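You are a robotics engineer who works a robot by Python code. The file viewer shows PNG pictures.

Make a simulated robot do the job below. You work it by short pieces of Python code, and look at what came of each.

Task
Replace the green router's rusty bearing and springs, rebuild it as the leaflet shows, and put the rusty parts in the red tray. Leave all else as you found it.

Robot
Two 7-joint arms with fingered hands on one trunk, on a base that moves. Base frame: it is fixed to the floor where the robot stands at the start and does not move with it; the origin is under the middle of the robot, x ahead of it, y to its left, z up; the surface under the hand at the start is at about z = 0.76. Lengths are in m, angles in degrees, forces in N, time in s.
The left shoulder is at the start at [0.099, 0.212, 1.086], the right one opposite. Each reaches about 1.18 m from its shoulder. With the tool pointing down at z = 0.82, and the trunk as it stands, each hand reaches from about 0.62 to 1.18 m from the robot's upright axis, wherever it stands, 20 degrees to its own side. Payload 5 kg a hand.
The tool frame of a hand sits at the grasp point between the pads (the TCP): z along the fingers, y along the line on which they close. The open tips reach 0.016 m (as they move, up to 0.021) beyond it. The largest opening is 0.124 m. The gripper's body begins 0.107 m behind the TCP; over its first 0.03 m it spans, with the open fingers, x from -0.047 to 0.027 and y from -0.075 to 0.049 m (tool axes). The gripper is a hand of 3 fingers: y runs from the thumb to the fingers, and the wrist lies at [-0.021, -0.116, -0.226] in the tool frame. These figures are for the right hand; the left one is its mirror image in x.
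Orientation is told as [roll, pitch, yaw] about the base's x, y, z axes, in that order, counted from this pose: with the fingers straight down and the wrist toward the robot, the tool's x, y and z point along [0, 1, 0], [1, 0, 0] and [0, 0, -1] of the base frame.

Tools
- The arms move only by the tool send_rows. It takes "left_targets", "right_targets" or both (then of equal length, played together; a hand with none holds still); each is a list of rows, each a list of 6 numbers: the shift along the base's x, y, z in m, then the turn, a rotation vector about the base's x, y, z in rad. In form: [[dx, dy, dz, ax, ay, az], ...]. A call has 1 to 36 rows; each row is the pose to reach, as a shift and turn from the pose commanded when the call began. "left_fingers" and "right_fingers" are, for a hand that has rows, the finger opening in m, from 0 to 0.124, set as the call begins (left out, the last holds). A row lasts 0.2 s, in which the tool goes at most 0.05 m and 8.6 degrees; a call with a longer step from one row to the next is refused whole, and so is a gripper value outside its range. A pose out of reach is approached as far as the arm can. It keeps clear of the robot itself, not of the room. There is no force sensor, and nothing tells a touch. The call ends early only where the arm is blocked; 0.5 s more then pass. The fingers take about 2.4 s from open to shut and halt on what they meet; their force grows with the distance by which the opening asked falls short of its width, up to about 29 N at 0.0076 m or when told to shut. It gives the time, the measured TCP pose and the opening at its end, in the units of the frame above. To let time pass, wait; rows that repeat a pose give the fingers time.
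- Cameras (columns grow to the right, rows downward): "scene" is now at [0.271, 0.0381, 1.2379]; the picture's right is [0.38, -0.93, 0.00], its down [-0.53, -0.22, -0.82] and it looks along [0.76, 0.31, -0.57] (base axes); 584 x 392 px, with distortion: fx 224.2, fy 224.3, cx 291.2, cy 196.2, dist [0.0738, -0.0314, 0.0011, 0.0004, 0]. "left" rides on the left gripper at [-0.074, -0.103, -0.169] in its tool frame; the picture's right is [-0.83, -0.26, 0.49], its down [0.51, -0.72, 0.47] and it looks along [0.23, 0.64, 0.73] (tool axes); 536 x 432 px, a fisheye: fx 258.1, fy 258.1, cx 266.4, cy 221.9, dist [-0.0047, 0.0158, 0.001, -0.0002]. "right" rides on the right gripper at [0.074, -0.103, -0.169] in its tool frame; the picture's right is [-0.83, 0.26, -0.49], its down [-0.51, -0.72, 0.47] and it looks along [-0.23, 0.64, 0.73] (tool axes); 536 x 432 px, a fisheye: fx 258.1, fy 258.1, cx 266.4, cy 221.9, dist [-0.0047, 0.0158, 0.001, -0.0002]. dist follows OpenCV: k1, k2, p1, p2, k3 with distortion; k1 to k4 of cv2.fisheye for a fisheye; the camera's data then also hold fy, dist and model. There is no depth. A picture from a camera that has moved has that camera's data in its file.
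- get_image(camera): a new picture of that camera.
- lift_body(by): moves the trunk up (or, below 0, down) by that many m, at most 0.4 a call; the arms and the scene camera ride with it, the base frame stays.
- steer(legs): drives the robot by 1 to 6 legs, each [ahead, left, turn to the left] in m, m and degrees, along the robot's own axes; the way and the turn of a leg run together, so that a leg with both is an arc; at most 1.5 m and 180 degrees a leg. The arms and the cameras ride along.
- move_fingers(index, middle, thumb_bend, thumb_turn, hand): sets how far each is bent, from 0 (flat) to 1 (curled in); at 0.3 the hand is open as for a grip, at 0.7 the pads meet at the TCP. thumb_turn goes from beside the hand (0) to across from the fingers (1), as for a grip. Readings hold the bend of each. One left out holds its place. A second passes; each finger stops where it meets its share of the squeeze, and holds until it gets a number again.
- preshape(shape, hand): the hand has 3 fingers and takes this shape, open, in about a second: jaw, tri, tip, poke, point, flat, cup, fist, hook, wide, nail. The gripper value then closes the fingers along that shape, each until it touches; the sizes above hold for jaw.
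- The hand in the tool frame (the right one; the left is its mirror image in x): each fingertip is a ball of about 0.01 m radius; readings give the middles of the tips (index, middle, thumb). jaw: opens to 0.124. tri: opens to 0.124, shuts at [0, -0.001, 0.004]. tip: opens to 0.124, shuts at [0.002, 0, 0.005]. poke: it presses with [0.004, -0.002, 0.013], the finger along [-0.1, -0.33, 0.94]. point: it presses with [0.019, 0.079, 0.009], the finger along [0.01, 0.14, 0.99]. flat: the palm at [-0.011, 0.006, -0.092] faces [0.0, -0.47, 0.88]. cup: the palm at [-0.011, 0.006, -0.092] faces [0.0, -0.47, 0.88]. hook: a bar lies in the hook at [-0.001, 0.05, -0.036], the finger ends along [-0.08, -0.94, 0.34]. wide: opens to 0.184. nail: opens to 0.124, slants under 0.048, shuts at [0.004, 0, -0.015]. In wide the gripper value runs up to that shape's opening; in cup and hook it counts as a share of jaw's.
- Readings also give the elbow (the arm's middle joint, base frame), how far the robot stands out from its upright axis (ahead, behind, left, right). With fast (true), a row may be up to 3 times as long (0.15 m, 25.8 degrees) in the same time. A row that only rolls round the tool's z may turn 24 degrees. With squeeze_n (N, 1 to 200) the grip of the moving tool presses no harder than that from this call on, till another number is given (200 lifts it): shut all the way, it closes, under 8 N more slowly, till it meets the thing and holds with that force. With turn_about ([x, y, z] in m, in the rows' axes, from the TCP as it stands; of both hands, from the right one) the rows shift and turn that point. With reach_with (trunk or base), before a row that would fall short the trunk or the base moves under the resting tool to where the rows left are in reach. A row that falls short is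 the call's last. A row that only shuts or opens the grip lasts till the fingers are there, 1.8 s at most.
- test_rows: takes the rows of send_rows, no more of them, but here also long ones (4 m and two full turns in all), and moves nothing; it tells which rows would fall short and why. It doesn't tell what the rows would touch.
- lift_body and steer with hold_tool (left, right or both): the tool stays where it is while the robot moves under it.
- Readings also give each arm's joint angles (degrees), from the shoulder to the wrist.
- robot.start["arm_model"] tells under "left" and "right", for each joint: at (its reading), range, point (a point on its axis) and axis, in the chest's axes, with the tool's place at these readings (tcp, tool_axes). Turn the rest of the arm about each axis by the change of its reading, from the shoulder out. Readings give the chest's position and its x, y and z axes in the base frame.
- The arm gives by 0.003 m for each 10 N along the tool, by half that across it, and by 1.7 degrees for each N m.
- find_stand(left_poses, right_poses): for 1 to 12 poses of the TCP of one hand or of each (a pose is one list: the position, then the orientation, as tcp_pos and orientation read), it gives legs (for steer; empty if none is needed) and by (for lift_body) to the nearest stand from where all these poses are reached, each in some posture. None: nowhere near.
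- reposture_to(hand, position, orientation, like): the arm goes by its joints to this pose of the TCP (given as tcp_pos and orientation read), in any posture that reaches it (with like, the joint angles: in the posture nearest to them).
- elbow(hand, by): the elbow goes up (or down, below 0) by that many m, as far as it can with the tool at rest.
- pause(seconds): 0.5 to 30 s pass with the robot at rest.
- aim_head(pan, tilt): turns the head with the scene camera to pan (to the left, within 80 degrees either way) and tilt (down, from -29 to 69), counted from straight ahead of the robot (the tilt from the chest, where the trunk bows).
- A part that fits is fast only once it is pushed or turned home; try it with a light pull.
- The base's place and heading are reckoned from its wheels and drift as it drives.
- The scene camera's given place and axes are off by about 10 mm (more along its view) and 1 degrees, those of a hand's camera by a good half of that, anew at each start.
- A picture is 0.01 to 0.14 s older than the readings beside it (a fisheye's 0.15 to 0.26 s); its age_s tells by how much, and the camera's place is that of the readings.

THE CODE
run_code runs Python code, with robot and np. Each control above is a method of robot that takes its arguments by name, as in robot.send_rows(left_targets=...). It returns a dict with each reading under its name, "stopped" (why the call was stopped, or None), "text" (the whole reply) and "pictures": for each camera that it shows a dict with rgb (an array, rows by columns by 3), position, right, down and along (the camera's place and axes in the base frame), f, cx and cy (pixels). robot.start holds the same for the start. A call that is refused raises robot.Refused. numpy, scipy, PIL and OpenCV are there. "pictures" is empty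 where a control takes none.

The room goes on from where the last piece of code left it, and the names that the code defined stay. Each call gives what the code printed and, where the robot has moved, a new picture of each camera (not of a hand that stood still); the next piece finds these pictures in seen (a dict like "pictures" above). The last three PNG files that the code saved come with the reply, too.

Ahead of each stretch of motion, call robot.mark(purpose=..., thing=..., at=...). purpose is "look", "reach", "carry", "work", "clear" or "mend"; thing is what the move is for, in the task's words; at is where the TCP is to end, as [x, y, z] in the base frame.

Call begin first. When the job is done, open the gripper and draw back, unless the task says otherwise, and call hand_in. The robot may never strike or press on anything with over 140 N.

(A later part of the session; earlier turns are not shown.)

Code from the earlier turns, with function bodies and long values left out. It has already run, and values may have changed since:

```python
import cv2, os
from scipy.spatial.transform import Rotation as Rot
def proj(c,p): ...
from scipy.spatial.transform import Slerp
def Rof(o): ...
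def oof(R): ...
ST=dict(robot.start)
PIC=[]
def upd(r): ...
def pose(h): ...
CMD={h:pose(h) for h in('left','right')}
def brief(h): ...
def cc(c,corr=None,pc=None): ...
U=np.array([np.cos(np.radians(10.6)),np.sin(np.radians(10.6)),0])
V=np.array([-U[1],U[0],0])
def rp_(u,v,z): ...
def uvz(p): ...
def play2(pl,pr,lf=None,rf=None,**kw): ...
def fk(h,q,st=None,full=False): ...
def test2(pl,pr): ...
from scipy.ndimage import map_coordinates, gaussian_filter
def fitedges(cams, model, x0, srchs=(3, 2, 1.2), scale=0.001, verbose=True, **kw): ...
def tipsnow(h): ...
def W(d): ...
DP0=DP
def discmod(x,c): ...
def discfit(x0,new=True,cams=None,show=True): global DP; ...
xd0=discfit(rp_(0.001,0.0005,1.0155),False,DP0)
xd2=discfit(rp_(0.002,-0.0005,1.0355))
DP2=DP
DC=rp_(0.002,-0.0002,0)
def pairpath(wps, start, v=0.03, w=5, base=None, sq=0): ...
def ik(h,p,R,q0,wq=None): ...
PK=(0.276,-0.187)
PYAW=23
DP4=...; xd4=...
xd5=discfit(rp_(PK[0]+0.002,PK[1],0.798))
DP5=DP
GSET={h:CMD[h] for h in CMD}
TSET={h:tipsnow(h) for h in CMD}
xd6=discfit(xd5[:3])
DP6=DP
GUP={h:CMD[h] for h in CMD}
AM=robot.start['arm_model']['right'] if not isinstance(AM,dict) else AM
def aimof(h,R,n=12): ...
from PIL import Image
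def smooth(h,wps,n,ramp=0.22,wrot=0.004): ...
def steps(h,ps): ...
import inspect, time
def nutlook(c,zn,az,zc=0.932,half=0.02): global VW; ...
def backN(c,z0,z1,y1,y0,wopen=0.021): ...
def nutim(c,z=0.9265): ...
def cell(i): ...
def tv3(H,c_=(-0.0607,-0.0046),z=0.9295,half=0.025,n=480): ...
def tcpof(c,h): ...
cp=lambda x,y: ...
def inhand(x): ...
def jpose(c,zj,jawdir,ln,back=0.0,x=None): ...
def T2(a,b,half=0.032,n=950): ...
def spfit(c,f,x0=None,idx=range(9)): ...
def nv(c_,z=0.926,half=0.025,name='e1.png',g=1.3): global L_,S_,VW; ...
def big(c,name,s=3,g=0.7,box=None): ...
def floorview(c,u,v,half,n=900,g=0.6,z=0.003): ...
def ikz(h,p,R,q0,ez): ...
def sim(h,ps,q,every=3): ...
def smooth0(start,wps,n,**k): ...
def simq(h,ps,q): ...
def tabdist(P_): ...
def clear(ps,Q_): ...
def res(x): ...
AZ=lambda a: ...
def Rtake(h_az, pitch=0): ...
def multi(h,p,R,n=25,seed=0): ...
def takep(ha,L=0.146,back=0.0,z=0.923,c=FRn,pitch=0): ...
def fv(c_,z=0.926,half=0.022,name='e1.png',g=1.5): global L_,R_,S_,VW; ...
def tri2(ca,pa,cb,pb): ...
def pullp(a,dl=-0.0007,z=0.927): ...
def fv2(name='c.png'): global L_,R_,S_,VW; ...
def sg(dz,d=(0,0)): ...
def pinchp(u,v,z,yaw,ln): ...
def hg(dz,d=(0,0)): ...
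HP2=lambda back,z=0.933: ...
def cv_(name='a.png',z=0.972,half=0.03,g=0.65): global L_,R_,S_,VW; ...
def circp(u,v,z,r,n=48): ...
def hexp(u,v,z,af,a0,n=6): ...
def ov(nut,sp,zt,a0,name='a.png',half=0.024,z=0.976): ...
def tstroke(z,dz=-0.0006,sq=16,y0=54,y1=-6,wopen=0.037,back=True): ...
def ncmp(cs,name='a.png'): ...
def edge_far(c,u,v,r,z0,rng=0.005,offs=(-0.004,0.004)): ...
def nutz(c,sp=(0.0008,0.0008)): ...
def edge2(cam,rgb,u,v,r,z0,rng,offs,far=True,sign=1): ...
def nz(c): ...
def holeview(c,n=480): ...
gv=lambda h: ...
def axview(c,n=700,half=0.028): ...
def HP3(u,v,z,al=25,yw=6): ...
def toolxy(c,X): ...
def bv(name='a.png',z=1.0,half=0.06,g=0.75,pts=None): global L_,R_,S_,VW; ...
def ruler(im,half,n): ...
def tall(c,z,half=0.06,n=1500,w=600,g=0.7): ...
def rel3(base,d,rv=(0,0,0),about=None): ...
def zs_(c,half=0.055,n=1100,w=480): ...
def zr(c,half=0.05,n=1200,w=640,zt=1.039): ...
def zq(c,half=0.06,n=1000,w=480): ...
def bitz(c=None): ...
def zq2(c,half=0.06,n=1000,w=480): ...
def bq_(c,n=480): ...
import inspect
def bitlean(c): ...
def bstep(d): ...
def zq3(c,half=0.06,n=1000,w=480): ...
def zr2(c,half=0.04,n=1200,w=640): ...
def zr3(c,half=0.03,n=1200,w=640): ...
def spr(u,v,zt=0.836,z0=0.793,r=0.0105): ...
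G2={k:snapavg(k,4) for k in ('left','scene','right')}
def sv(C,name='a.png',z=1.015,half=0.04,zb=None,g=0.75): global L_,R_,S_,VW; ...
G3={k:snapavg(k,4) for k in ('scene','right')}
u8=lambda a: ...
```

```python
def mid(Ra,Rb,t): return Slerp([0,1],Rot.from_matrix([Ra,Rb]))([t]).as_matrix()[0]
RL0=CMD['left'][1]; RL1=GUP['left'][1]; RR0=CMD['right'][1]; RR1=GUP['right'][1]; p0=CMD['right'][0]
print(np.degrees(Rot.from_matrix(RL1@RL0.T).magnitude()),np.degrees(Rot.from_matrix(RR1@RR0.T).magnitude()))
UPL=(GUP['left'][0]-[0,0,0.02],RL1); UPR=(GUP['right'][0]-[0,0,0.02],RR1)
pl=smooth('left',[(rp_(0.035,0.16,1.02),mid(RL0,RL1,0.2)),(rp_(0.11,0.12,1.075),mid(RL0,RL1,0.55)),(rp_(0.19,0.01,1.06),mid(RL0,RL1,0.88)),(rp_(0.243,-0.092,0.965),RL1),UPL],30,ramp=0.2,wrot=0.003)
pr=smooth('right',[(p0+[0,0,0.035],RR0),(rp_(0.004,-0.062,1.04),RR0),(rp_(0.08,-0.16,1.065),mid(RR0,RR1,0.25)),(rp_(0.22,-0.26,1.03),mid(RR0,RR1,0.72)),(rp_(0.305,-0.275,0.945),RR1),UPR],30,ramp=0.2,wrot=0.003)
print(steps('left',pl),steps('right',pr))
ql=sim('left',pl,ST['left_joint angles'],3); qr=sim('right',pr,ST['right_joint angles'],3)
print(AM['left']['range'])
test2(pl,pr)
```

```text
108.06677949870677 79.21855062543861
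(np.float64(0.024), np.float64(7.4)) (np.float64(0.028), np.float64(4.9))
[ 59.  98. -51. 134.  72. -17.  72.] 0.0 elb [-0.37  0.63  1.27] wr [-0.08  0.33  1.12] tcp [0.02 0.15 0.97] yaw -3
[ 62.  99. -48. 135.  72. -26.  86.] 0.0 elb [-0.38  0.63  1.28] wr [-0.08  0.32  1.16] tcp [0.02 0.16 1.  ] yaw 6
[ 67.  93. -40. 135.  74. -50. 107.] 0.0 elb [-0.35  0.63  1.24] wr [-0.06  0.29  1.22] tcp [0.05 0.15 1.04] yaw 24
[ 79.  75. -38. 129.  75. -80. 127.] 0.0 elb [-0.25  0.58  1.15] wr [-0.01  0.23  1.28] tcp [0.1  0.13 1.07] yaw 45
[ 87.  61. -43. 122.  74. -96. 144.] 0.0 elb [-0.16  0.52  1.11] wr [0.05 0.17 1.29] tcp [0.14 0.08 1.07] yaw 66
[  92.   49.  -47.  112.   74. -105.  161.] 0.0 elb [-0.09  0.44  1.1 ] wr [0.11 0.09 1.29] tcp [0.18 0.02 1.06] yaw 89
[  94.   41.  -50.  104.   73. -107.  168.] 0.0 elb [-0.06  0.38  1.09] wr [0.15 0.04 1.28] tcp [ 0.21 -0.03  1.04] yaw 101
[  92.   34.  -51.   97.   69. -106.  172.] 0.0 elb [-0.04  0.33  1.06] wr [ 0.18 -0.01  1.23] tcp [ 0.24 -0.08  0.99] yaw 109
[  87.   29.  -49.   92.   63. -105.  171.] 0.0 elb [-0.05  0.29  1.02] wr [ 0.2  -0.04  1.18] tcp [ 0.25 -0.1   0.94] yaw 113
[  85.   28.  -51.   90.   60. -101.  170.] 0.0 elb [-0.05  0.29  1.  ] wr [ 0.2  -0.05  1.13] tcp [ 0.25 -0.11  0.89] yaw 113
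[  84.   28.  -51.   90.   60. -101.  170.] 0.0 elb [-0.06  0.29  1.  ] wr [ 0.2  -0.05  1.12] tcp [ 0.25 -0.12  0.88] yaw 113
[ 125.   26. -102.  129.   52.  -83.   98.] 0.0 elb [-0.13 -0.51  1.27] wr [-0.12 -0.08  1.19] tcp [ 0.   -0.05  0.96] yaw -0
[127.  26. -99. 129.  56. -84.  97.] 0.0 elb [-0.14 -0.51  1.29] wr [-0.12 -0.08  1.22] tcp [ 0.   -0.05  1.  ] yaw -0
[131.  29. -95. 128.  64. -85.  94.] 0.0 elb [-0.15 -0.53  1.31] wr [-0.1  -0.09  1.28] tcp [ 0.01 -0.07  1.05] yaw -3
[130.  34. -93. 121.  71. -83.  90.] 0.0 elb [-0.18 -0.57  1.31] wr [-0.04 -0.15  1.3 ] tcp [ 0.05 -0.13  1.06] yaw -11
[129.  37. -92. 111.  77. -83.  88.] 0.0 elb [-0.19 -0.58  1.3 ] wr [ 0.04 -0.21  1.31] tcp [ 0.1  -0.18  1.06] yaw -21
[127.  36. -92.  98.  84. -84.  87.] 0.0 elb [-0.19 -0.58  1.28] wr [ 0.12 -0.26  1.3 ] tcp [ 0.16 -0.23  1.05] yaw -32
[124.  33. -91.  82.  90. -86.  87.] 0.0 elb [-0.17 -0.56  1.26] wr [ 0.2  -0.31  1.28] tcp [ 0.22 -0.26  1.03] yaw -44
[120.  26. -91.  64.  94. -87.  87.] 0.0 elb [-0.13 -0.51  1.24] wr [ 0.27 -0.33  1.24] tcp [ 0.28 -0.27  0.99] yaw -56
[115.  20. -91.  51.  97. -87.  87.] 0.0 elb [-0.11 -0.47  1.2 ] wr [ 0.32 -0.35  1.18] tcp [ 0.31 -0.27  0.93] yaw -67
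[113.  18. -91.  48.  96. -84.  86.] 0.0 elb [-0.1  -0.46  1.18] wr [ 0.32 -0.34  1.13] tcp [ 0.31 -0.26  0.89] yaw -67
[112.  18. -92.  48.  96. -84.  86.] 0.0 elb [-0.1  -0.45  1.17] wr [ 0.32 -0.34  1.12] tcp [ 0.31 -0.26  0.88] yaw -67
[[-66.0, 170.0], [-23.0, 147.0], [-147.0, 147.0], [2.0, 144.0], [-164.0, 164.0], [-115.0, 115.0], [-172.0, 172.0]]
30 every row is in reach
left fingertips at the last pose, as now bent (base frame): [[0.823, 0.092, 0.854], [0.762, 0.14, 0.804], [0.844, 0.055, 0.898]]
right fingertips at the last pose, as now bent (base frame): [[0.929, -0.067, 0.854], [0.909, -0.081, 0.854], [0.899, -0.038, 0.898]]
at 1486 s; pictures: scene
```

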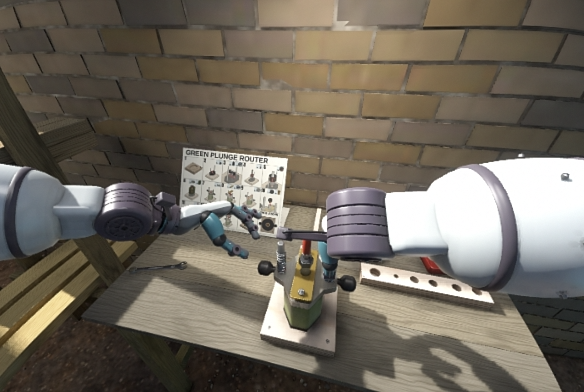

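```python
for i in (23,36,42,45): print(i,uvz(np.array(PIC[i]['st']['left_elbow'])).round(2),uvz(np.array(PIC[i]['st']['right_elbow'])).round(2))
def nullwalk(h,p,R,q,n,step,sgn):
    out=[np.array(q,float)]; prev=None
    for k in range(n):
        q=out[-1]; Jm=[]
        a0,b0=fk(h,q)
        for j in range(7):
            d=np.zeros(7); d[j]=0.01; a,b_=fk(h,q+d); Jm.append(np.r_[(a-a0)*3,Rot.from_matrix(b_@b0.T).as_rotvec()])
        v=np.linalg.svd(np.array(Jm).T)[2][-1]
        if prev is None: v=v*np.sign(v[0])*sgn
        else: v=v*np.sign(v@prev)
        prev=v; out.append(ik(h,p,R,q+v*step)[0])
    return out
qs=nullwalk('left',*CMD['left'],ST['left_joint angles'],16,10,1)
full=pl+smooth('left',[UPL],1)[:0]+[(GSET['left'][0],RL1)]
for q in qs[::2]:
    J=fk('left',q,full=True)[2]; Q_=simq('left',full,q); Je=fk('left',Q_[-1,:7],full=True)[2]
    print(q.round(0),'elb',uvz(J[3]).round(2),'-> end',Q_[-1].round(0),'elb',uvz(Je[3]).round(2),'wr',uvz(Je[5]).round(2))
```

```text
23 [-0.18  0.55  1.13] [-0.17 -0.57  1.2 ]
36 [-0.07  0.45  1.19] [-0.13 -0.53  1.19]
42 [-0.01  0.25  1.28] [-0.09 -0.49  1.07]
45 [-0.04  0.29  1.3 ] [-0.09 -0.49  1.11]
[ 58.  98. -51. 134.  73. -17.  70.] elb [-0.37  0.63  1.27] -> end [ 81.  26. -53.  86.  57. -95. 168.   0.] elb [-0.07  0.28  0.97] wr [ 0.21 -0.06  1.05]
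[ 73.  97. -64. 134.  73. -19.  69.] elb [-0.38  0.63  1.25] -> end [ 81.  26. -53.  86.  57. -95. 168.   0.] elb [-0.07  0.28  0.97] wr [ 0.21 -0.06  1.05]
[ 87.  96. -78. 134.  74. -21.  67.] elb [-0.38  0.63  1.24] -> end [ 81.  26. -53.  86.  57. -95. 168.   0.] elb [-0.07  0.28  0.97] wr [ 0.21 -0.06  1.05]
[102.  96. -91. 134.  75. -23.  66.] elb [-0.39  0.63  1.23] -> end [ 81.  26. -53.  86.  57. -95. 168.   0.] elb [-0.07  0.28  0.97] wr [ 0.21 -0.06  1.05]
[ 116.   96. -105.  134.   75.  -24.   65.] elb [-0.39  0.63  1.22] -> end [ 134.   21. -139.   86.  115.  -42.  172.    0.] elb [0.   0.22 1.32] wr [ 0.21 -0.06  1.05]
[ 131.   97. -118.  134.   76.  -26.   64.] elb [-0.39  0.63  1.2 ] -> end [ 134.   21. -139.   86.  115.  -42.  172.    0.] elb [0.   0.22 1.32] wr [ 0.21 -0.06  1.05]
[ 146.   98. -132.  134.   76.  -29.   63.] elb [-0.4   0.63  1.18] -> end [ 134.   21. -139.   86.  115.  -42.  172.    0.] elb [0.   0.22 1.32] wr [ 0.21 -0.06  1.05]
[ 160.  101. -144.  134.   76.  -32.   61.] elb [-0.41  0.63  1.16] -> end [ 134.   21. -139.   86.  115.  -42.  172.    0.] elb [0.   0.22 1.32] wr [ 0.21 -0.06  1.05]
[ 164.  102. -147.  134.   76.  -34.   60.] elb [-0.41  0.63  1.15] -> end [ 134.   21. -139.   86.  115.  -42.  172.    0.] elb [0.   0.22 1.32] wr [ 0.21 -0.06  1.05]
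at 1486 s; pictures: none, as the robot has not moved
```

```python
rng=np.random.default_rng(0); res=[]; t0=time.time()
def lpath(a):
    w1=(rp_(a[0],a[1],a[2]),Rot.from_rotvec(W(np.radians(a[7:10]))*0.6).as_matrix()@mid(RL0,RL1,a[6]*0.45))
    w2=(rp_(a[3],a[4],a[5]),Rot.from_rotvec(W(np.radians(a[7:10]))).as_matrix()@mid(RL0,RL1,a[6]))
    w3=(rp_(0.2,0.0,1.05),Rot.from_rotvec(W(np.radians(a[7:10]))*0.5).as_matrix()@mid(RL0,RL1,0.5+0.45*a[6]))
    return [w1,w2,w3,(rp_(0.243,-0.092,0.965),RL1),UPL]
while time.time()-t0<50:
    a=np.r_[rng.uniform(0.02,0.1),rng.uniform(0.13,0.22),rng.uniform(1.0,1.05),rng.uniform(0.09,0.2),rng.uniform(0.06,0.18),rng.uniform(1.04,1.1),rng.uniform(0.1,1.0),rng.uniform(-25,25,3)]
    ps=smooth('left',lpath(a),20,ramp=0.05,wrot=0.003); Q_=simq('left',ps,ST['left_joint angles'])
    res.append((Q_[-1,2],np.abs(np.diff(Q_[:,:7],axis=0)).sum(),Q_[:,7].max(),a,Q_[-1,:7]))
res.sort(key=lambda r:r[0]); print(len(res))
for r in res[:8]: print(round(r[0]),round(r[1]),round(r[2],1),r[3].round(2),r[4].round(0))
```

```text
24
-137 638 0.0 [ 0.03  0.16  1.    0.17  0.07  1.06  0.89 -1.38 20.63 13.3 ] [ 140.   24. -137.   90.  116.  -47.  172.]
-137 700 5.4 [ 0.02  0.14  1.03  0.16  0.13  1.06  1.   24.04  9.28  7.52] [ 140.   24. -137.   90.  116.  -47.  172.]
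-137 585 0.1 [  0.05   0.15   1.03   0.11   0.13   1.08   0.97 -21.39  -0.    12.2 ] [ 140.   24. -137.   90.  116.  -47.  172.]
-52 480 0.0 [  0.07   0.13   1.04   0.09   0.15   1.07   0.94 -21.7   17.07 -21.67] [  85.   28.  -52.   90.   61. -100.  170.]
-51 415 0.0 [  0.07   0.16   1.03   0.13   0.11   1.09   0.3    6.16 -20.8   16.63] [  84.   28.  -51.   90.   60. -101.  170.]
-51 418 0.0 [ 0.08  0.17  1.01  0.17  0.12  1.06  0.54 19.47 21.7  -7.11] [  84.   28.  -51.   90.   60. -101.  170.]
-51 421 0.0 [  0.05   0.17   1.05   0.15   0.09   1.05   0.9  -13.71 -18.77 -10.58] [  84.   28.  -51.   90.   60. -101.  170.]
-51 425 0.0 [ 0.04  0.18  1.03  0.1   0.18  1.07  0.11 13.63 23.91  4.49] [  84.   28.  -51.   90.   60. -101.  170.]
at 1486 s; pictures: none, as the robot has not moved
```

```python
JT=np.array([[-0.008,0.03,0.005],[0.015,0.03,0.005],[0,-0.031,0.003]])
JTo=np.array([[-0.009,0.071,0.004],[0.016,0.072,0.005],[0,-0.072,0.002]])
def jl(q0,q1,n=10,T=JT):
    for t in np.linspace(0,1,n+1):
        q=np.array(q0)*(1-t)+np.array(q1)*t; p,R,J=fk('left',q,full=True)
        print('%.1f'%t,'tcp',uvz(p).round(3),'tips',np.array([uvz(p+R@x) for x in T]).round(2).tolist(),'wr',uvz(J[5]).round(2),'elb',uvz(J[3]).round(2))
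for tgt,R_t in ((rp_(0.15,0.07,1.075),Rof([0,45,105])),(rp_(0.12,0.13,1.075),Rof([0,45,95]))):
    for q0 in ([135,55,-90,112,105,-90,168],[125,60,-80,115,100,-90,160]):
        q,e=ik('left',tgt,R_t,q0); print(q.round(0),round(e,1),'elb',uvz(fk('left',q,full=True)[2][3]).round(2))
    jl(ST['left_joint angles'],q)
```

```text
[130.  61. -93. 109. 101. -88. 154.] 0.0 elb [-0.13  0.51  1.27]
[122.  61. -83. 109.  99. -92. 154.] 0.0 elb [-0.13  0.5   1.24]
0.0 tcp [0.015 0.15  0.965] tips [[0.04, 0.14, 0.97], [0.04, 0.16, 0.95], [-0.02, 0.15, 0.96]] wr [-0.08  0.33  1.12] elb [-0.37  0.63  1.27]
0.1 tcp [0.038 0.149 0.964] tips [[0.07, 0.14, 0.96], [0.06, 0.16, 0.94], [0.01, 0.14, 0.97]] wr [-0.06  0.33  1.12] elb [-0.36  0.63  1.24]
0.2 tcp [0.059 0.143 0.964] tips [[0.09, 0.14, 0.96], [0.08, 0.15, 0.94], [0.03, 0.14, 0.97]] wr [-0.04  0.32  1.12] elb [-0.34  0.62  1.22]
0.3 tcp [0.078 0.134 0.967] tips [[0.11, 0.13, 0.95], [0.09, 0.14, 0.94], [0.05, 0.12, 0.98]] wr [-0.01  0.3   1.13] elb [-0.32  0.62  1.2 ]
0.4 tcp [0.095 0.123 0.972] tips [[0.12, 0.12, 0.96], [0.11, 0.13, 0.94], [0.07, 0.11, 0.99]] wr [0.01 0.29 1.15] elb [-0.29  0.61  1.19]
0.5 tcp [0.11  0.111 0.98 ] tips [[0.13, 0.11, 0.96], [0.12, 0.12, 0.95], [0.09, 0.1, 1.0]] wr [0.04 0.27 1.16] elb [-0.26  0.59  1.18]
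0.6 tcp [0.123 0.098 0.991] tips [[0.14, 0.1, 0.97], [0.12, 0.11, 0.96], [0.11, 0.08, 1.01]] wr [0.06 0.25 1.19] elb [-0.23  0.58  1.18]
0.7 tcp [0.133 0.087 1.006] tips [[0.15, 0.1, 0.98], [0.13, 0.1, 0.97], [0.12, 0.07, 1.03]] wr [0.08 0.23 1.21] elb [-0.2   0.56  1.19]
0.8 tcp [0.141 0.078 1.024] tips [[0.15, 0.09, 1.0], [0.13, 0.09, 0.99], [0.13, 0.06, 1.05]] wr [0.1  0.2  1.24] elb [-0.18  0.55  1.2 ]
0.9 tcp [0.147 0.072 1.047] tips [[0.16, 0.09, 1.02], [0.13, 0.09, 1.02], [0.14, 0.05, 1.07]] wr [0.11 0.17 1.28] elb [-0.15  0.53  1.22]
1.0 tcp [0.15  0.07  1.075] tips [[0.16, 0.09, 1.05], [0.13, 0.09, 1.05], [0.15, 0.05, 1.09]] wr [0.12 0.15 1.32] elb [-0.13  0.5   1.24]
[130.  68. -93. 112. 102. -90. 139.] 0.0 elb [-0.18  0.55  1.27]
[122.  68. -82. 112. 100. -93. 140.] 0.0 elb [-0.17  0.54  1.24]
0.0 tcp [0.015 0.15  0.965] tips [[0.04, 0.14, 0.97], [0.04, 0.16, 0.95], [-0.02, 0.15, 0.96]] wr [-0.08  0.33  1.12] elb [-0.37  0.63  1.27]
0.1 tcp [0.035 0.154 0.964] tips [[0.07, 0.15, 0.96], [0.06, 0.16, 0.94], [0.0, 0.15, 0.97]] wr [-0.06  0.33  1.12] elb [-0.36  0.63  1.25]
0.2 tcp [0.054 0.154 0.965] tips [[0.08, 0.15, 0.96], [0.08, 0.16, 0.94], [0.02, 0.15, 0.97]] wr [-0.04  0.32  1.13] elb [-0.35  0.63  1.23]
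0.3 tcp [0.07  0.152 0.967] tips [[0.1, 0.15, 0.96], [0.09, 0.16, 0.94], [0.04, 0.14, 0.98]] wr [-0.02  0.32  1.14] elb [-0.33  0.62  1.21]
0.4 tcp [0.083 0.147 0.973] tips [[0.11, 0.15, 0.96], [0.1, 0.16, 0.94], [0.06, 0.14, 0.99]] wr [0.   0.31 1.16] elb [-0.31  0.61  1.2 ]
0.5 tcp [0.095 0.142 0.981] tips [[0.12, 0.15, 0.96], [0.1, 0.16, 0.95], [0.07, 0.13, 1.0]] wr [0.02 0.29 1.17] elb [-0.29  0.61  1.19]
0.6 tcp [0.104 0.136 0.992] tips [[0.13, 0.14, 0.97], [0.11, 0.15, 0.96], [0.09, 0.12, 1.01]] wr [0.04 0.28 1.19] elb [-0.26  0.6   1.19]
0.7 tcp [0.112 0.131 1.007] tips [[0.13, 0.14, 0.98], [0.11, 0.15, 0.98], [0.1, 0.11, 1.03]] wr [0.06 0.26 1.22] elb [-0.24  0.58  1.2 ]
0.8 tcp [0.117 0.128 1.025] tips [[0.13, 0.14, 1.0], [0.11, 0.14, 1.0], [0.11, 0.11, 1.05]] wr [0.08 0.25 1.25] elb [-0.22  0.57  1.21]
0.9 tcp [0.119 0.128 1.048] tips [[0.13, 0.14, 1.02], [0.11, 0.15, 1.02], [0.11, 0.11, 1.07]] wr [0.09 0.23 1.28] elb [-0.19  0.56  1.22]
1.0 tcp [0.12  0.13  1.075] tips [[0.13, 0.15, 1.05], [0.11, 0.15, 1.05], [0.12, 0.11, 1.09]] wr [0.11 0.21 1.32] elb [-0.17  0.54  1.24]
at 1486 s; pictures: none, as the robot has not moved
```

```python
sh=[(c['st']['clock'],c['st']['left_shape']) for c in PIC]; print([s for i,s in enumerate(sh) if i==0 or s[1]!=sh[i-1][1]])
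LM=(rp_(0.15,0.07,1.075),Rof([0,45,108]))
qM,e=ik('left',*LM,[138,58,-98,109,103,-86,157]); print(qM.round(0),e,uvz(fk('left',qM,full=True)[2][3]).round(2))
jl(ST['left_joint angles'],qM,5,np.array(ST['left_fingertips']))
sv_=CMD['left']; CMD['left']=LM
pl=smooth('left',[(rp_(0.2,-0.01,1.055),mid(LM[1],RL1,0.6)),(rp_(0.243,-0.092,0.965),RL1),UPL],24,ramp=0.25,wrot=0.003); CMD['left']=sv_
sim('left',pl+[GSET['left']],qM,3);
```

```text
[(0.0, 'jaw'), (131.0, 'tip'), (147.4, 'fingers'), (333.3, 'nail'), (408.7, 'jaw'), (537.1, 'nail'), (718.6, 'tri'), (832.0, 'point'), (857.4, 'tri'), (902.9, 'wide'), (920.8, 'nail'), (1254.5, 'fingers')]
[ 135.   61. -100.  110.  103.  -85.  157.] 9.051899904541189e-05 [-0.14  0.51  1.3 ]
0.0 tcp [0.015 0.15  0.965] tips [[0.04, 0.14, 0.97], [0.13, 0.16, 0.96], [-0.02, 0.15, 0.97]] wr [-0.08  0.33  1.12] elb [-0.37  0.63  1.27]
0.2 tcp [0.056 0.138 0.964] tips [[0.09, 0.13, 0.96], [0.16, 0.18, 0.92], [0.03, 0.13, 0.98]] wr [-0.04  0.32  1.12] elb [-0.34  0.62  1.22]
0.4 tcp [0.091 0.112 0.971] tips [[0.12, 0.11, 0.96], [0.17, 0.16, 0.89], [0.07, 0.1, 0.99]] wr [0.01 0.28 1.14] elb [-0.29  0.61  1.19]
0.6 tcp [0.118 0.083 0.989] tips [[0.14, 0.09, 0.97], [0.16, 0.14, 0.9], [0.11, 0.07, 1.01]] wr [0.06 0.24 1.18] elb [-0.23  0.58  1.19]
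0.8 tcp [0.137 0.065 1.022] tips [[0.15, 0.08, 1.0], [0.14, 0.14, 0.93], [0.14, 0.04, 1.05]] wr [0.1  0.19 1.24] elb [-0.17  0.54  1.23]
1.0 tcp [0.15  0.07  1.075] tips [[0.16, 0.09, 1.05], [0.12, 0.16, 1.0], [0.16, 0.05, 1.09]] wr [0.12 0.14 1.32] elb [-0.14  0.51  1.3 ]
[ 135.   61. -100.  110.  103.  -85.  157.] 0.0 elb [-0.14  0.5   1.3 ] wr [0.12 0.14 1.32] tcp [0.15 0.07 1.07] yaw 98
[ 135.   57. -100.  108.  102.  -84.  160.] 0.0 elb [-0.12  0.49  1.3 ] wr [0.13 0.12 1.31] tcp [0.17 0.05 1.07] yaw 100
[ 134.   52. -100.  104.  101.  -82.  167.] 0.0 elb [-0.09  0.45  1.3 ] wr [0.15 0.08 1.3 ] tcp [0.19 0.01 1.06] yaw 105
[ 132.   47. -101.  101.  100.  -79.  171.] 0.0 elb [-0.06  0.42  1.3 ] wr [0.17 0.04 1.28] tcp [ 0.21 -0.03  1.04] yaw 108
[ 142.   38. -121.   97.  108.  -65.  172.] 0.0 elb [-0.05  0.36  1.37] wr [ 0.18 -0.    1.25] tcp [ 0.23 -0.07  1.01] yaw 111
[ 146.   30. -133.   94.  116.  -54.  172.] 0.0 elb [-0.04  0.3   1.4 ] wr [ 0.19 -0.03  1.21] tcp [ 0.24 -0.09  0.97] yaw 113
[ 143.   26. -135.   92.  116.  -50.  172.] 0.0 elb [-0.02  0.27  1.38] wr [ 0.2  -0.04  1.16] tcp [ 0.25 -0.11  0.92] yaw 113
[ 140.   24. -137.   90.  116.  -47.  172.] 0.0 elb [-0.01  0.25  1.37] wr [ 0.2  -0.05  1.13] tcp [ 0.25 -0.11  0.88] yaw 113
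[ 134.   21. -139.   86.  115.  -42.  172.] 0.0 elb [0.   0.22 1.32] wr [ 0.21 -0.06  1.05] tcp [ 0.26 -0.13  0.81] yaw 113
at 1486 s; pictures: none, as the robot has not moved
```

```python
robot.mark(purpose='reach',thing='router base',at=[float(x) for x in GSET['left'][0]])
r=upd(robot.reposture_to(hand='left',position=[float(x) for x in LM[0]],orientation=[0,45,108],like=[float(x) for x in qM])); print(r['text'][:300]); brief('left')
upd(robot.preshape(shape='jaw',hand='left'))
CMD['left']=(aimof('left',LM[1]).mean(0),LM[1]); print(CMD['left'][0],LM[0],ST['chest position'])
print(np.round(aimof('right',CMD['right'][1]).mean(0)-CMD['right'][0],4))
```

```text
clock: 1491.1
left_tcp_pos: [0.6913, 0.2376, 1.0757]
left_orientation: [0.0, 45.0, 107.8]
left_gripper_width: 0.0473
left_shape: fingers
left_bend: [0.57, 0.08, 0.5, 0.98]
left_fingertips: [[-0.0085, 0.0298, 0.0049], [0.0158, 0.1178, -0.0129], [-0.0047, -0.0318, 0.0042]]
left_joint angles: [122.0, 6
left [0.6913, 0.2376, 1.0757] [0.0, 45.0, 107.8] w 0.0473 q [122.0, 61.0, -83.0, 110.1, 98.2, -91.6, 157.8] elb [0.3386, 0.615, 1.2453] t 1491.1  
[0.6921 0.2358 1.0756] [0.6916 0.2369 1.075 ] [0.0577, 0.0006, 1.2329]
[0.0015 0.0003 0.0009]
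at 1499 s; pictures: scene, left
```

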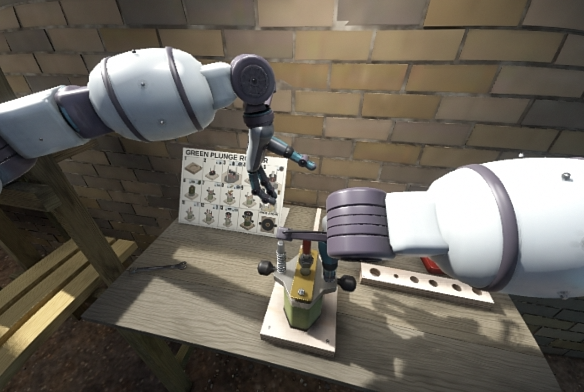

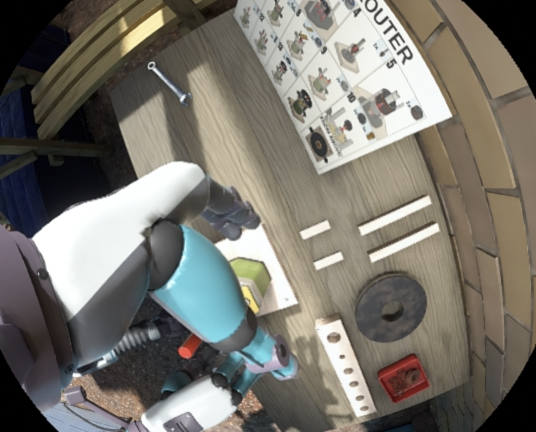

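```python
CMD['left']=LM
p0=CMD['right'][0]
pl=[LM]*4+smooth('left',[(rp_(0.2,-0.01,1.055),mid(LM[1],RL1,0.6)),(rp_(0.243,-0.092,0.965),RL1),UPL],24,ramp=0.25,wrot=0.003)
pr=smooth('right',[(p0+[0,0,0.035],RR0),(rp_(0.004,-0.062,1.04),RR0),(rp_(0.08,-0.16,1.065),mid(RR0,RR1,0.25)),(rp_(0.22,-0.26,1.03),mid(RR0,RR1,0.72)),(rp_(0.305,-0.275,0.945),RR1),UPR],28,ramp=0.2,wrot=0.003)
sim('left',pl[4:]+[GSET['left']],ST['left_joint angles'],2); test2(pl,pr)
for q in nullwalk('left',*LM,ST['left_joint angles'],5,10,1): print(q.round(0),uvz(fk('left',q,full=True)[2][3]).round(3))
```

```text
[122.  61. -83. 110.  98. -92. 158.] 0.0 elb [-0.13  0.5   1.24] wr [0.12 0.14 1.32] tcp [0.15 0.07 1.07] yaw 98
[122.  59. -83. 109.  98. -91. 160.] 0.0 elb [-0.12  0.49  1.25] wr [0.13 0.13 1.32] tcp [0.16 0.06 1.07] yaw 99
[122.  56. -84. 107.  97. -91. 164.] 0.0 elb [-0.1   0.47  1.25] wr [0.14 0.1  1.31] tcp [0.17 0.03 1.07] yaw 101
[121.  52. -84. 104.  96. -90. 168.] 0.0 elb [-0.08  0.45  1.24] wr [0.15 0.08 1.3 ] tcp [0.19 0.01 1.06] yaw 105
[121.  49. -85. 102.  94. -88. 171.] 0.0 elb [-0.06  0.43  1.24] wr [0.16 0.05 1.29] tcp [ 0.2  -0.02  1.05] yaw 107
[ 135.   45. -107.  100.  102.  -76.  172.] 0.0 elb [-0.06  0.4   1.32] wr [0.17 0.02 1.27] tcp [ 0.22 -0.04  1.03] yaw 109
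[ 142.   38. -121.   97.  108.  -65.  172.] 0.0 elb [-0.05  0.36  1.37] wr [ 0.18 -0.    1.25] tcp [ 0.23 -0.07  1.01] yaw 111
[ 145.   32. -129.   95.  113.  -58.  172.] 0.0 elb [-0.04  0.32  1.39] wr [ 0.19 -0.02  1.22] tcp [ 0.24 -0.08  0.98] yaw 112
[ 145.   29. -134.   93.  116.  -53.  172.] 0.0 elb [-0.03  0.29  1.39] wr [ 0.2  -0.03  1.19] tcp [ 0.25 -0.1   0.95] yaw 113
[ 143.   26. -135.   92.  116.  -50.  172.] 0.0 elb [-0.02  0.27  1.38] wr [ 0.2  -0.04  1.16] tcp [ 0.25 -0.11  0.92] yaw 113
[ 141.   25. -137.   90.  116.  -48.  172.] 0.0 elb [-0.01  0.26  1.37] wr [ 0.2  -0.05  1.14] tcp [ 0.25 -0.11  0.89] yaw 113
[ 140.   24. -137.   90.  116.  -47.  172.] 0.0 elb [-0.01  0.25  1.36] wr [ 0.2  -0.05  1.12] tcp [ 0.25 -0.12  0.88] yaw 113
[ 134.   21. -139.   86.  115.  -42.  172.] 0.0 elb [0.   0.22 1.32] wr [ 0.21 -0.06  1.05] tcp [ 0.26 -0.13  0.81] yaw 113
28 every row is in reach
left fingertips at the last pose, as now bent (base frame): [[0.807, 0.117, 0.826], [0.788, 0.105, 0.824], [0.855, 0.03, 0.928]]
right fingertips at the last pose, as now bent (base frame): [[0.929, -0.067, 0.854], [0.909, -0.081, 0.854], [0.899, -0.038, 0.898]]
[122.  61. -83. 110.  98. -92. 158.] [-0.128  0.505  1.244]
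[128.  61. -90. 110. 100. -89. 157.] [-0.132  0.506  1.266]
[134.  61. -98. 110. 102. -86. 157.] [-0.135  0.506  1.288]
[ 139.   60. -105.  110.  104.  -83.  156.] [-0.139  0.505  1.31 ]
[ 145.   59. -112.  110.  106.  -79.  155.] [-0.143  0.502  1.333]
[ 151.   58. -119.  110.  109.  -76.  154.] [-0.147  0.497  1.357]
at 1501 s; pictures: scene
```

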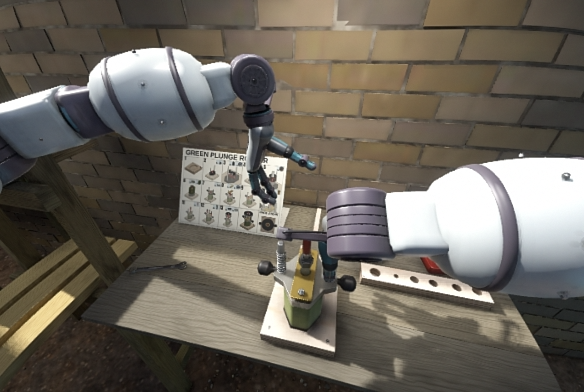

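```python
robot.mark(purpose='reach',thing='router base',at=[float(x) for x in GSET['right'][0]])
play2(pl,pr,lf=0.04,rf=0.04); print(ST['chest position'])
xe0=discfit(xd6[:3]); DE0=DP
for h in ('left','right'): print(h,[uvz(t).round(4).tolist() for t in tipsnow(h)],((pose(h)[0]-CMD[h][0])*1000).round(1))
```

```text
left [0.8268, 0.0739, 0.878] [0.1, 45.1, 123.6] w 0.0407 q [139.2, 24.5, -136.5, 89.6, 115.1, -47.0, 172.2] elb [0.4994, 0.3871, 1.3623] t 1507.8  
right [0.9133, -0.0562, 0.8787] [0.3, 44.8, -56.1] w 0.0413 q [111.8, 17.6, -91.6, 47.4, 95.7, -83.5, 85.4] elb [0.5387, -0.3208, 1.173] t 1507.8  
[0.0568, 0.0012, 1.2363]
n 207 med 0.14
disc [ 0.2792 -0.1866  0.7964] tilt about U,V deg [-0.2 -0.4]
left [[0.2531, -0.0953, 0.8531], [0.2325, -0.1048, 0.8537], [0.2623, -0.1371, 0.8981]] [ 0.4  0.4 -0.6]
right [[0.3291, -0.2715, 0.8546], [0.3058, -0.2808, 0.8545], [0.3056, -0.2363, 0.8983]] [2.4 2.1 1.7]
at 1508 s; pictures: scene, right, left, d.png
```

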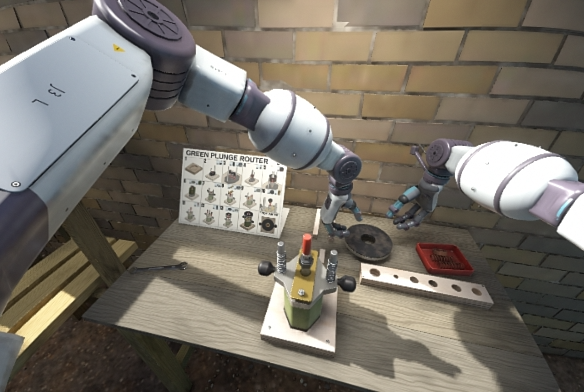

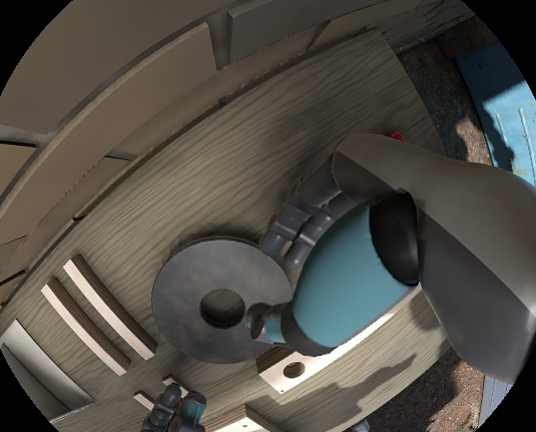

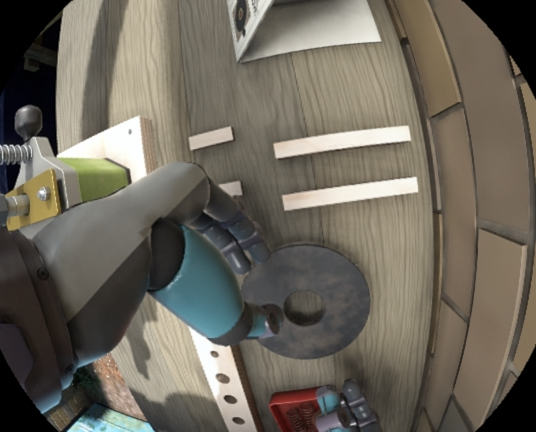

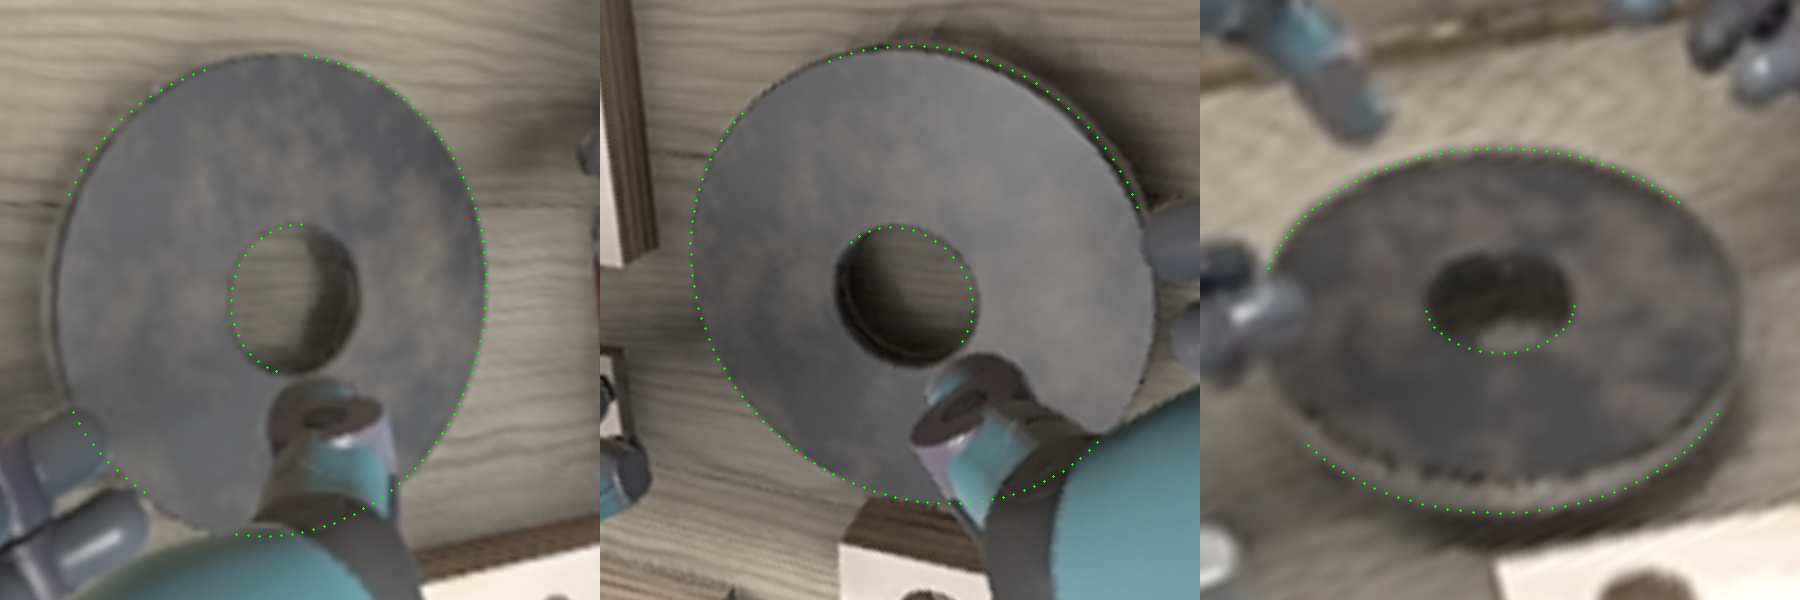

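```python
def discxy(c,x0,z,free=False):
    c=cc(c)
    def mod(x,c): return discmod([x[0],x[1],x[2] if free else z,0,0],c)
    x=fitedges([c],mod,[*x0[:2]]+([z] if free else []),srchs=(5,3,2,1.3),verbose=False); return np.r_[x[:2],x[2] if free else z]
def intool(c,X):
    p,R=tcpof(c,c['cam']); return R.T@(X-p)
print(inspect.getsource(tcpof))
for nm,D,x0,z in (('DP0',DP0,xd0,1.015),('DP2',DP2,xd2,1.0385),('DP4',DP4,xd4,0.832),('DP5',DP5,xd5,0.7995),('DP6',DP6,xd6,0.7995),('DE0',DE0,xe0,0.7995)):
    for c in D[:2]:
        X=discxy(c,x0,z); Xf=discxy(c,x0,z,True); print(nm,c['cam'],uvz(X).round(4),'free',uvz(Xf).round(4),'tool',(intool(c,Xf)*1000).round(1),(intool(c,X)*1000).round(1))
```

```text
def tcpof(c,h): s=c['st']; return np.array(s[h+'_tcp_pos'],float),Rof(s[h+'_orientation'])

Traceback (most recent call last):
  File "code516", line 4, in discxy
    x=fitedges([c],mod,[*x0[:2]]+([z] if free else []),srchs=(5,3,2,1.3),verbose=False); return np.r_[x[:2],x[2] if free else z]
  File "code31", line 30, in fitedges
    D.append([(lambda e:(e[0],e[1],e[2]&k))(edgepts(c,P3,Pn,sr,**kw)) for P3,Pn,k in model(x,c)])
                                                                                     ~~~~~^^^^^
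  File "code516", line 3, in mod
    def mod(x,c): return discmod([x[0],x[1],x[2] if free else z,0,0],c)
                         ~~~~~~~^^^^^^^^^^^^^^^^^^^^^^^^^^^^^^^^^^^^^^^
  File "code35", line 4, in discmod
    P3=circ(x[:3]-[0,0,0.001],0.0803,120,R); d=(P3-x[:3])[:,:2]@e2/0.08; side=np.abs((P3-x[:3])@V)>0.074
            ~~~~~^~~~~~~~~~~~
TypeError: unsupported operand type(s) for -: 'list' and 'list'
at 1508 s; pictures: none, as the robot has not moved
```

```python
def discxy(c,x0,z,free=False):
    c=cc(c)
    def mod(x,c): return discmod(np.array([x[0],x[1],x[2] if free else z,0,0]),c)
    x=fitedges([c],mod,[*x0[:2]]+([z] if free else []),srchs=(5,3,2,1.3),verbose=False); return np.r_[x[:2],x[2] if free else z]
for nm,D,x0,z in (('DP0',DP0,xd0,1.015),('DP2',DP2,xd2,1.0385),('DP4',DP4,xd4,0.832),('DP5',DP5,xd5,0.7995),('DP6',DP6,xd6,0.7995),('DE0',DE0,xe0,0.7995)):
    for c in D[:2]:
        X=discxy(c,x0,z); Xf=discxy(c,x0,z,True); print(nm,c['cam'],uvz(X).round(4),'free',uvz(Xf).round(4),'tool',(intool(c,Xf)*1000).round(1),(intool(c,X)*1000).round(1))
```

```text
DP0 left [ 0.0017 -0.      1.015 ] free [0.0022 0.0017 1.0168] tool [  3.6 -45.1  53.2] [  4.  -45.1  55.7]
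DP0 right [0.0023 0.0004 1.015 ] free [0.0023 0.0002 1.0152] tool [ -1.6 -43.7  53.3] [ -1.5 -43.7  53.6]
DP2 left [ 0.0019 -0.0024  1.0385] free [ 0.001  -0.002   1.0379] tool [  5.6 -43.8  57.1] [  4.7 -44.5  56.9]
DP2 right [0.0038 0.0004 1.0385] free [ 0.003  -0.0015  1.0416] tool [ -1.9 -45.1  51.8] [ -1.1 -44.2  55.3]
DP4 left [ 0.2778 -0.1867  0.832 ] free [ 0.2778 -0.1849  0.8336] tool [  5.8 -42.2  51.8] [  6.5 -42.2  54.1]
DP4 right [ 0.2788 -0.1885  0.832 ] free [ 0.2789 -0.1888  0.8324] tool [ -2.  -42.2  55.1] [ -1.9 -42.1  55.6]
DP5 left [ 0.2775 -0.1846  0.7995] free [ 0.2775 -0.1852  0.7988] tool [  4.7 -41.3  53. ] [  4.5 -41.4  52.1]
DP5 right [ 0.2774 -0.1882  0.7995] free [ 0.2774 -0.1881  0.7994] tool [ -2.7 -44.5  54.5] [ -2.8 -44.6  54.3]
DP6 left [ 0.2771 -0.1863  0.7995] free [ 0.2768 -0.1834  0.8033] tool [  2.4  15.5 119.9] [  3.3  16.2 124.6]
DP6 right [ 0.2779 -0.1869  0.7995] free [ 0.274  -0.1824  0.7929] tool [ -2.2  14.1 133.7] [ -0.4  13.4 125.1]
DE0 left [ 0.2789 -0.1844  0.7995] free [ 0.28   -0.1887  0.7935] tool [  3.6   4.5 115.2] [  3.    3.4 107.8]
DE0 right [ 0.2773 -0.1864  0.7995] free [ 0.2771 -0.1833  0.7911] tool [ -4.7   2.1 121.4] [ -5.6  -1.7 113.3]
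at 1508 s; pictures: none, as the robot has not moved
```

```python
GN=161; gg=np.linspace(0.08,-0.08,GN); GV,GU=np.meshgrid(gg,gg); GR=np.hypot(GU,GV)
def dtex(c,X,yaw=0,du=0,dv=0):
    c=cc(c); a=np.radians(yaw); u=GU*np.cos(a)-GV*np.sin(a)+du; v=GU*np.sin(a)+GV*np.cos(a)+dv
    uv=proj(c,(X+u[...,None]*U+v[...,None]*V).reshape(-1,3)); rgb=np.asarray(c['rgb']).astype(float)
    im=np.stack([map_coordinates(rgb[...,k],[uv[:,1],uv[:,0]],order=1,mode='nearest') for k in range(3)],-1).reshape(GN,GN,3)
    return im
def dfeat(im,extra=None):
    f=(im[...,0]-im[...,2])/(im.sum(2)+10); g=(im[...,1]-0.5*(im[...,0]+im[...,2]))/(im.sum(2)+10)
    m=(GR>0.029)&(GR<0.076); med=np.median(f[m]); mg=np.median(g[m])
    bad=(np.abs(f-med)>0.075)|(np.abs(g-mg)>0.012)
    if extra is not None: bad|=extra
    bad=cv2.dilate(cv2.morphologyEx(bad.astype(np.uint8),cv2.MORPH_OPEN,np.ones((2,2),np.uint8)),np.ones((9,9),np.uint8))>0; m&=~bad; w=m.astype(float)
    lo=lambda s: gaussian_filter(f*w,s)/(gaussian_filter(w,s)+1e-6)
    return (lo(1.0)-lo(9))*w,w
ims=[]
DX={}
for nm,D,x0,z,yw in (('DP0',DP0,xd0,1.015,0),('DP2',DP2,xd2,1.0385,0),('DP6',DP6,xd6,0.7995,23),('DE0',DE0,xe0,0.7995,23)):
    row=[]
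    for c in D[:2]:
        X=discxy(c,x0,z); DX[c['id']]=X; im=dtex(c,X,yw); f,w=dfeat(im)
        row+= [u8(im*1.3),u8(np.dstack([128+f*6000]*3))]
    ims.append(np.hstack(row))
Image.fromarray(cv2.resize(np.vstack(ims),None,fx=2.2,fy=2.2,interpolation=cv2.INTER_CUBIC)).save('a.png')
```

```text
at 1508 s; pictures: a.png
```

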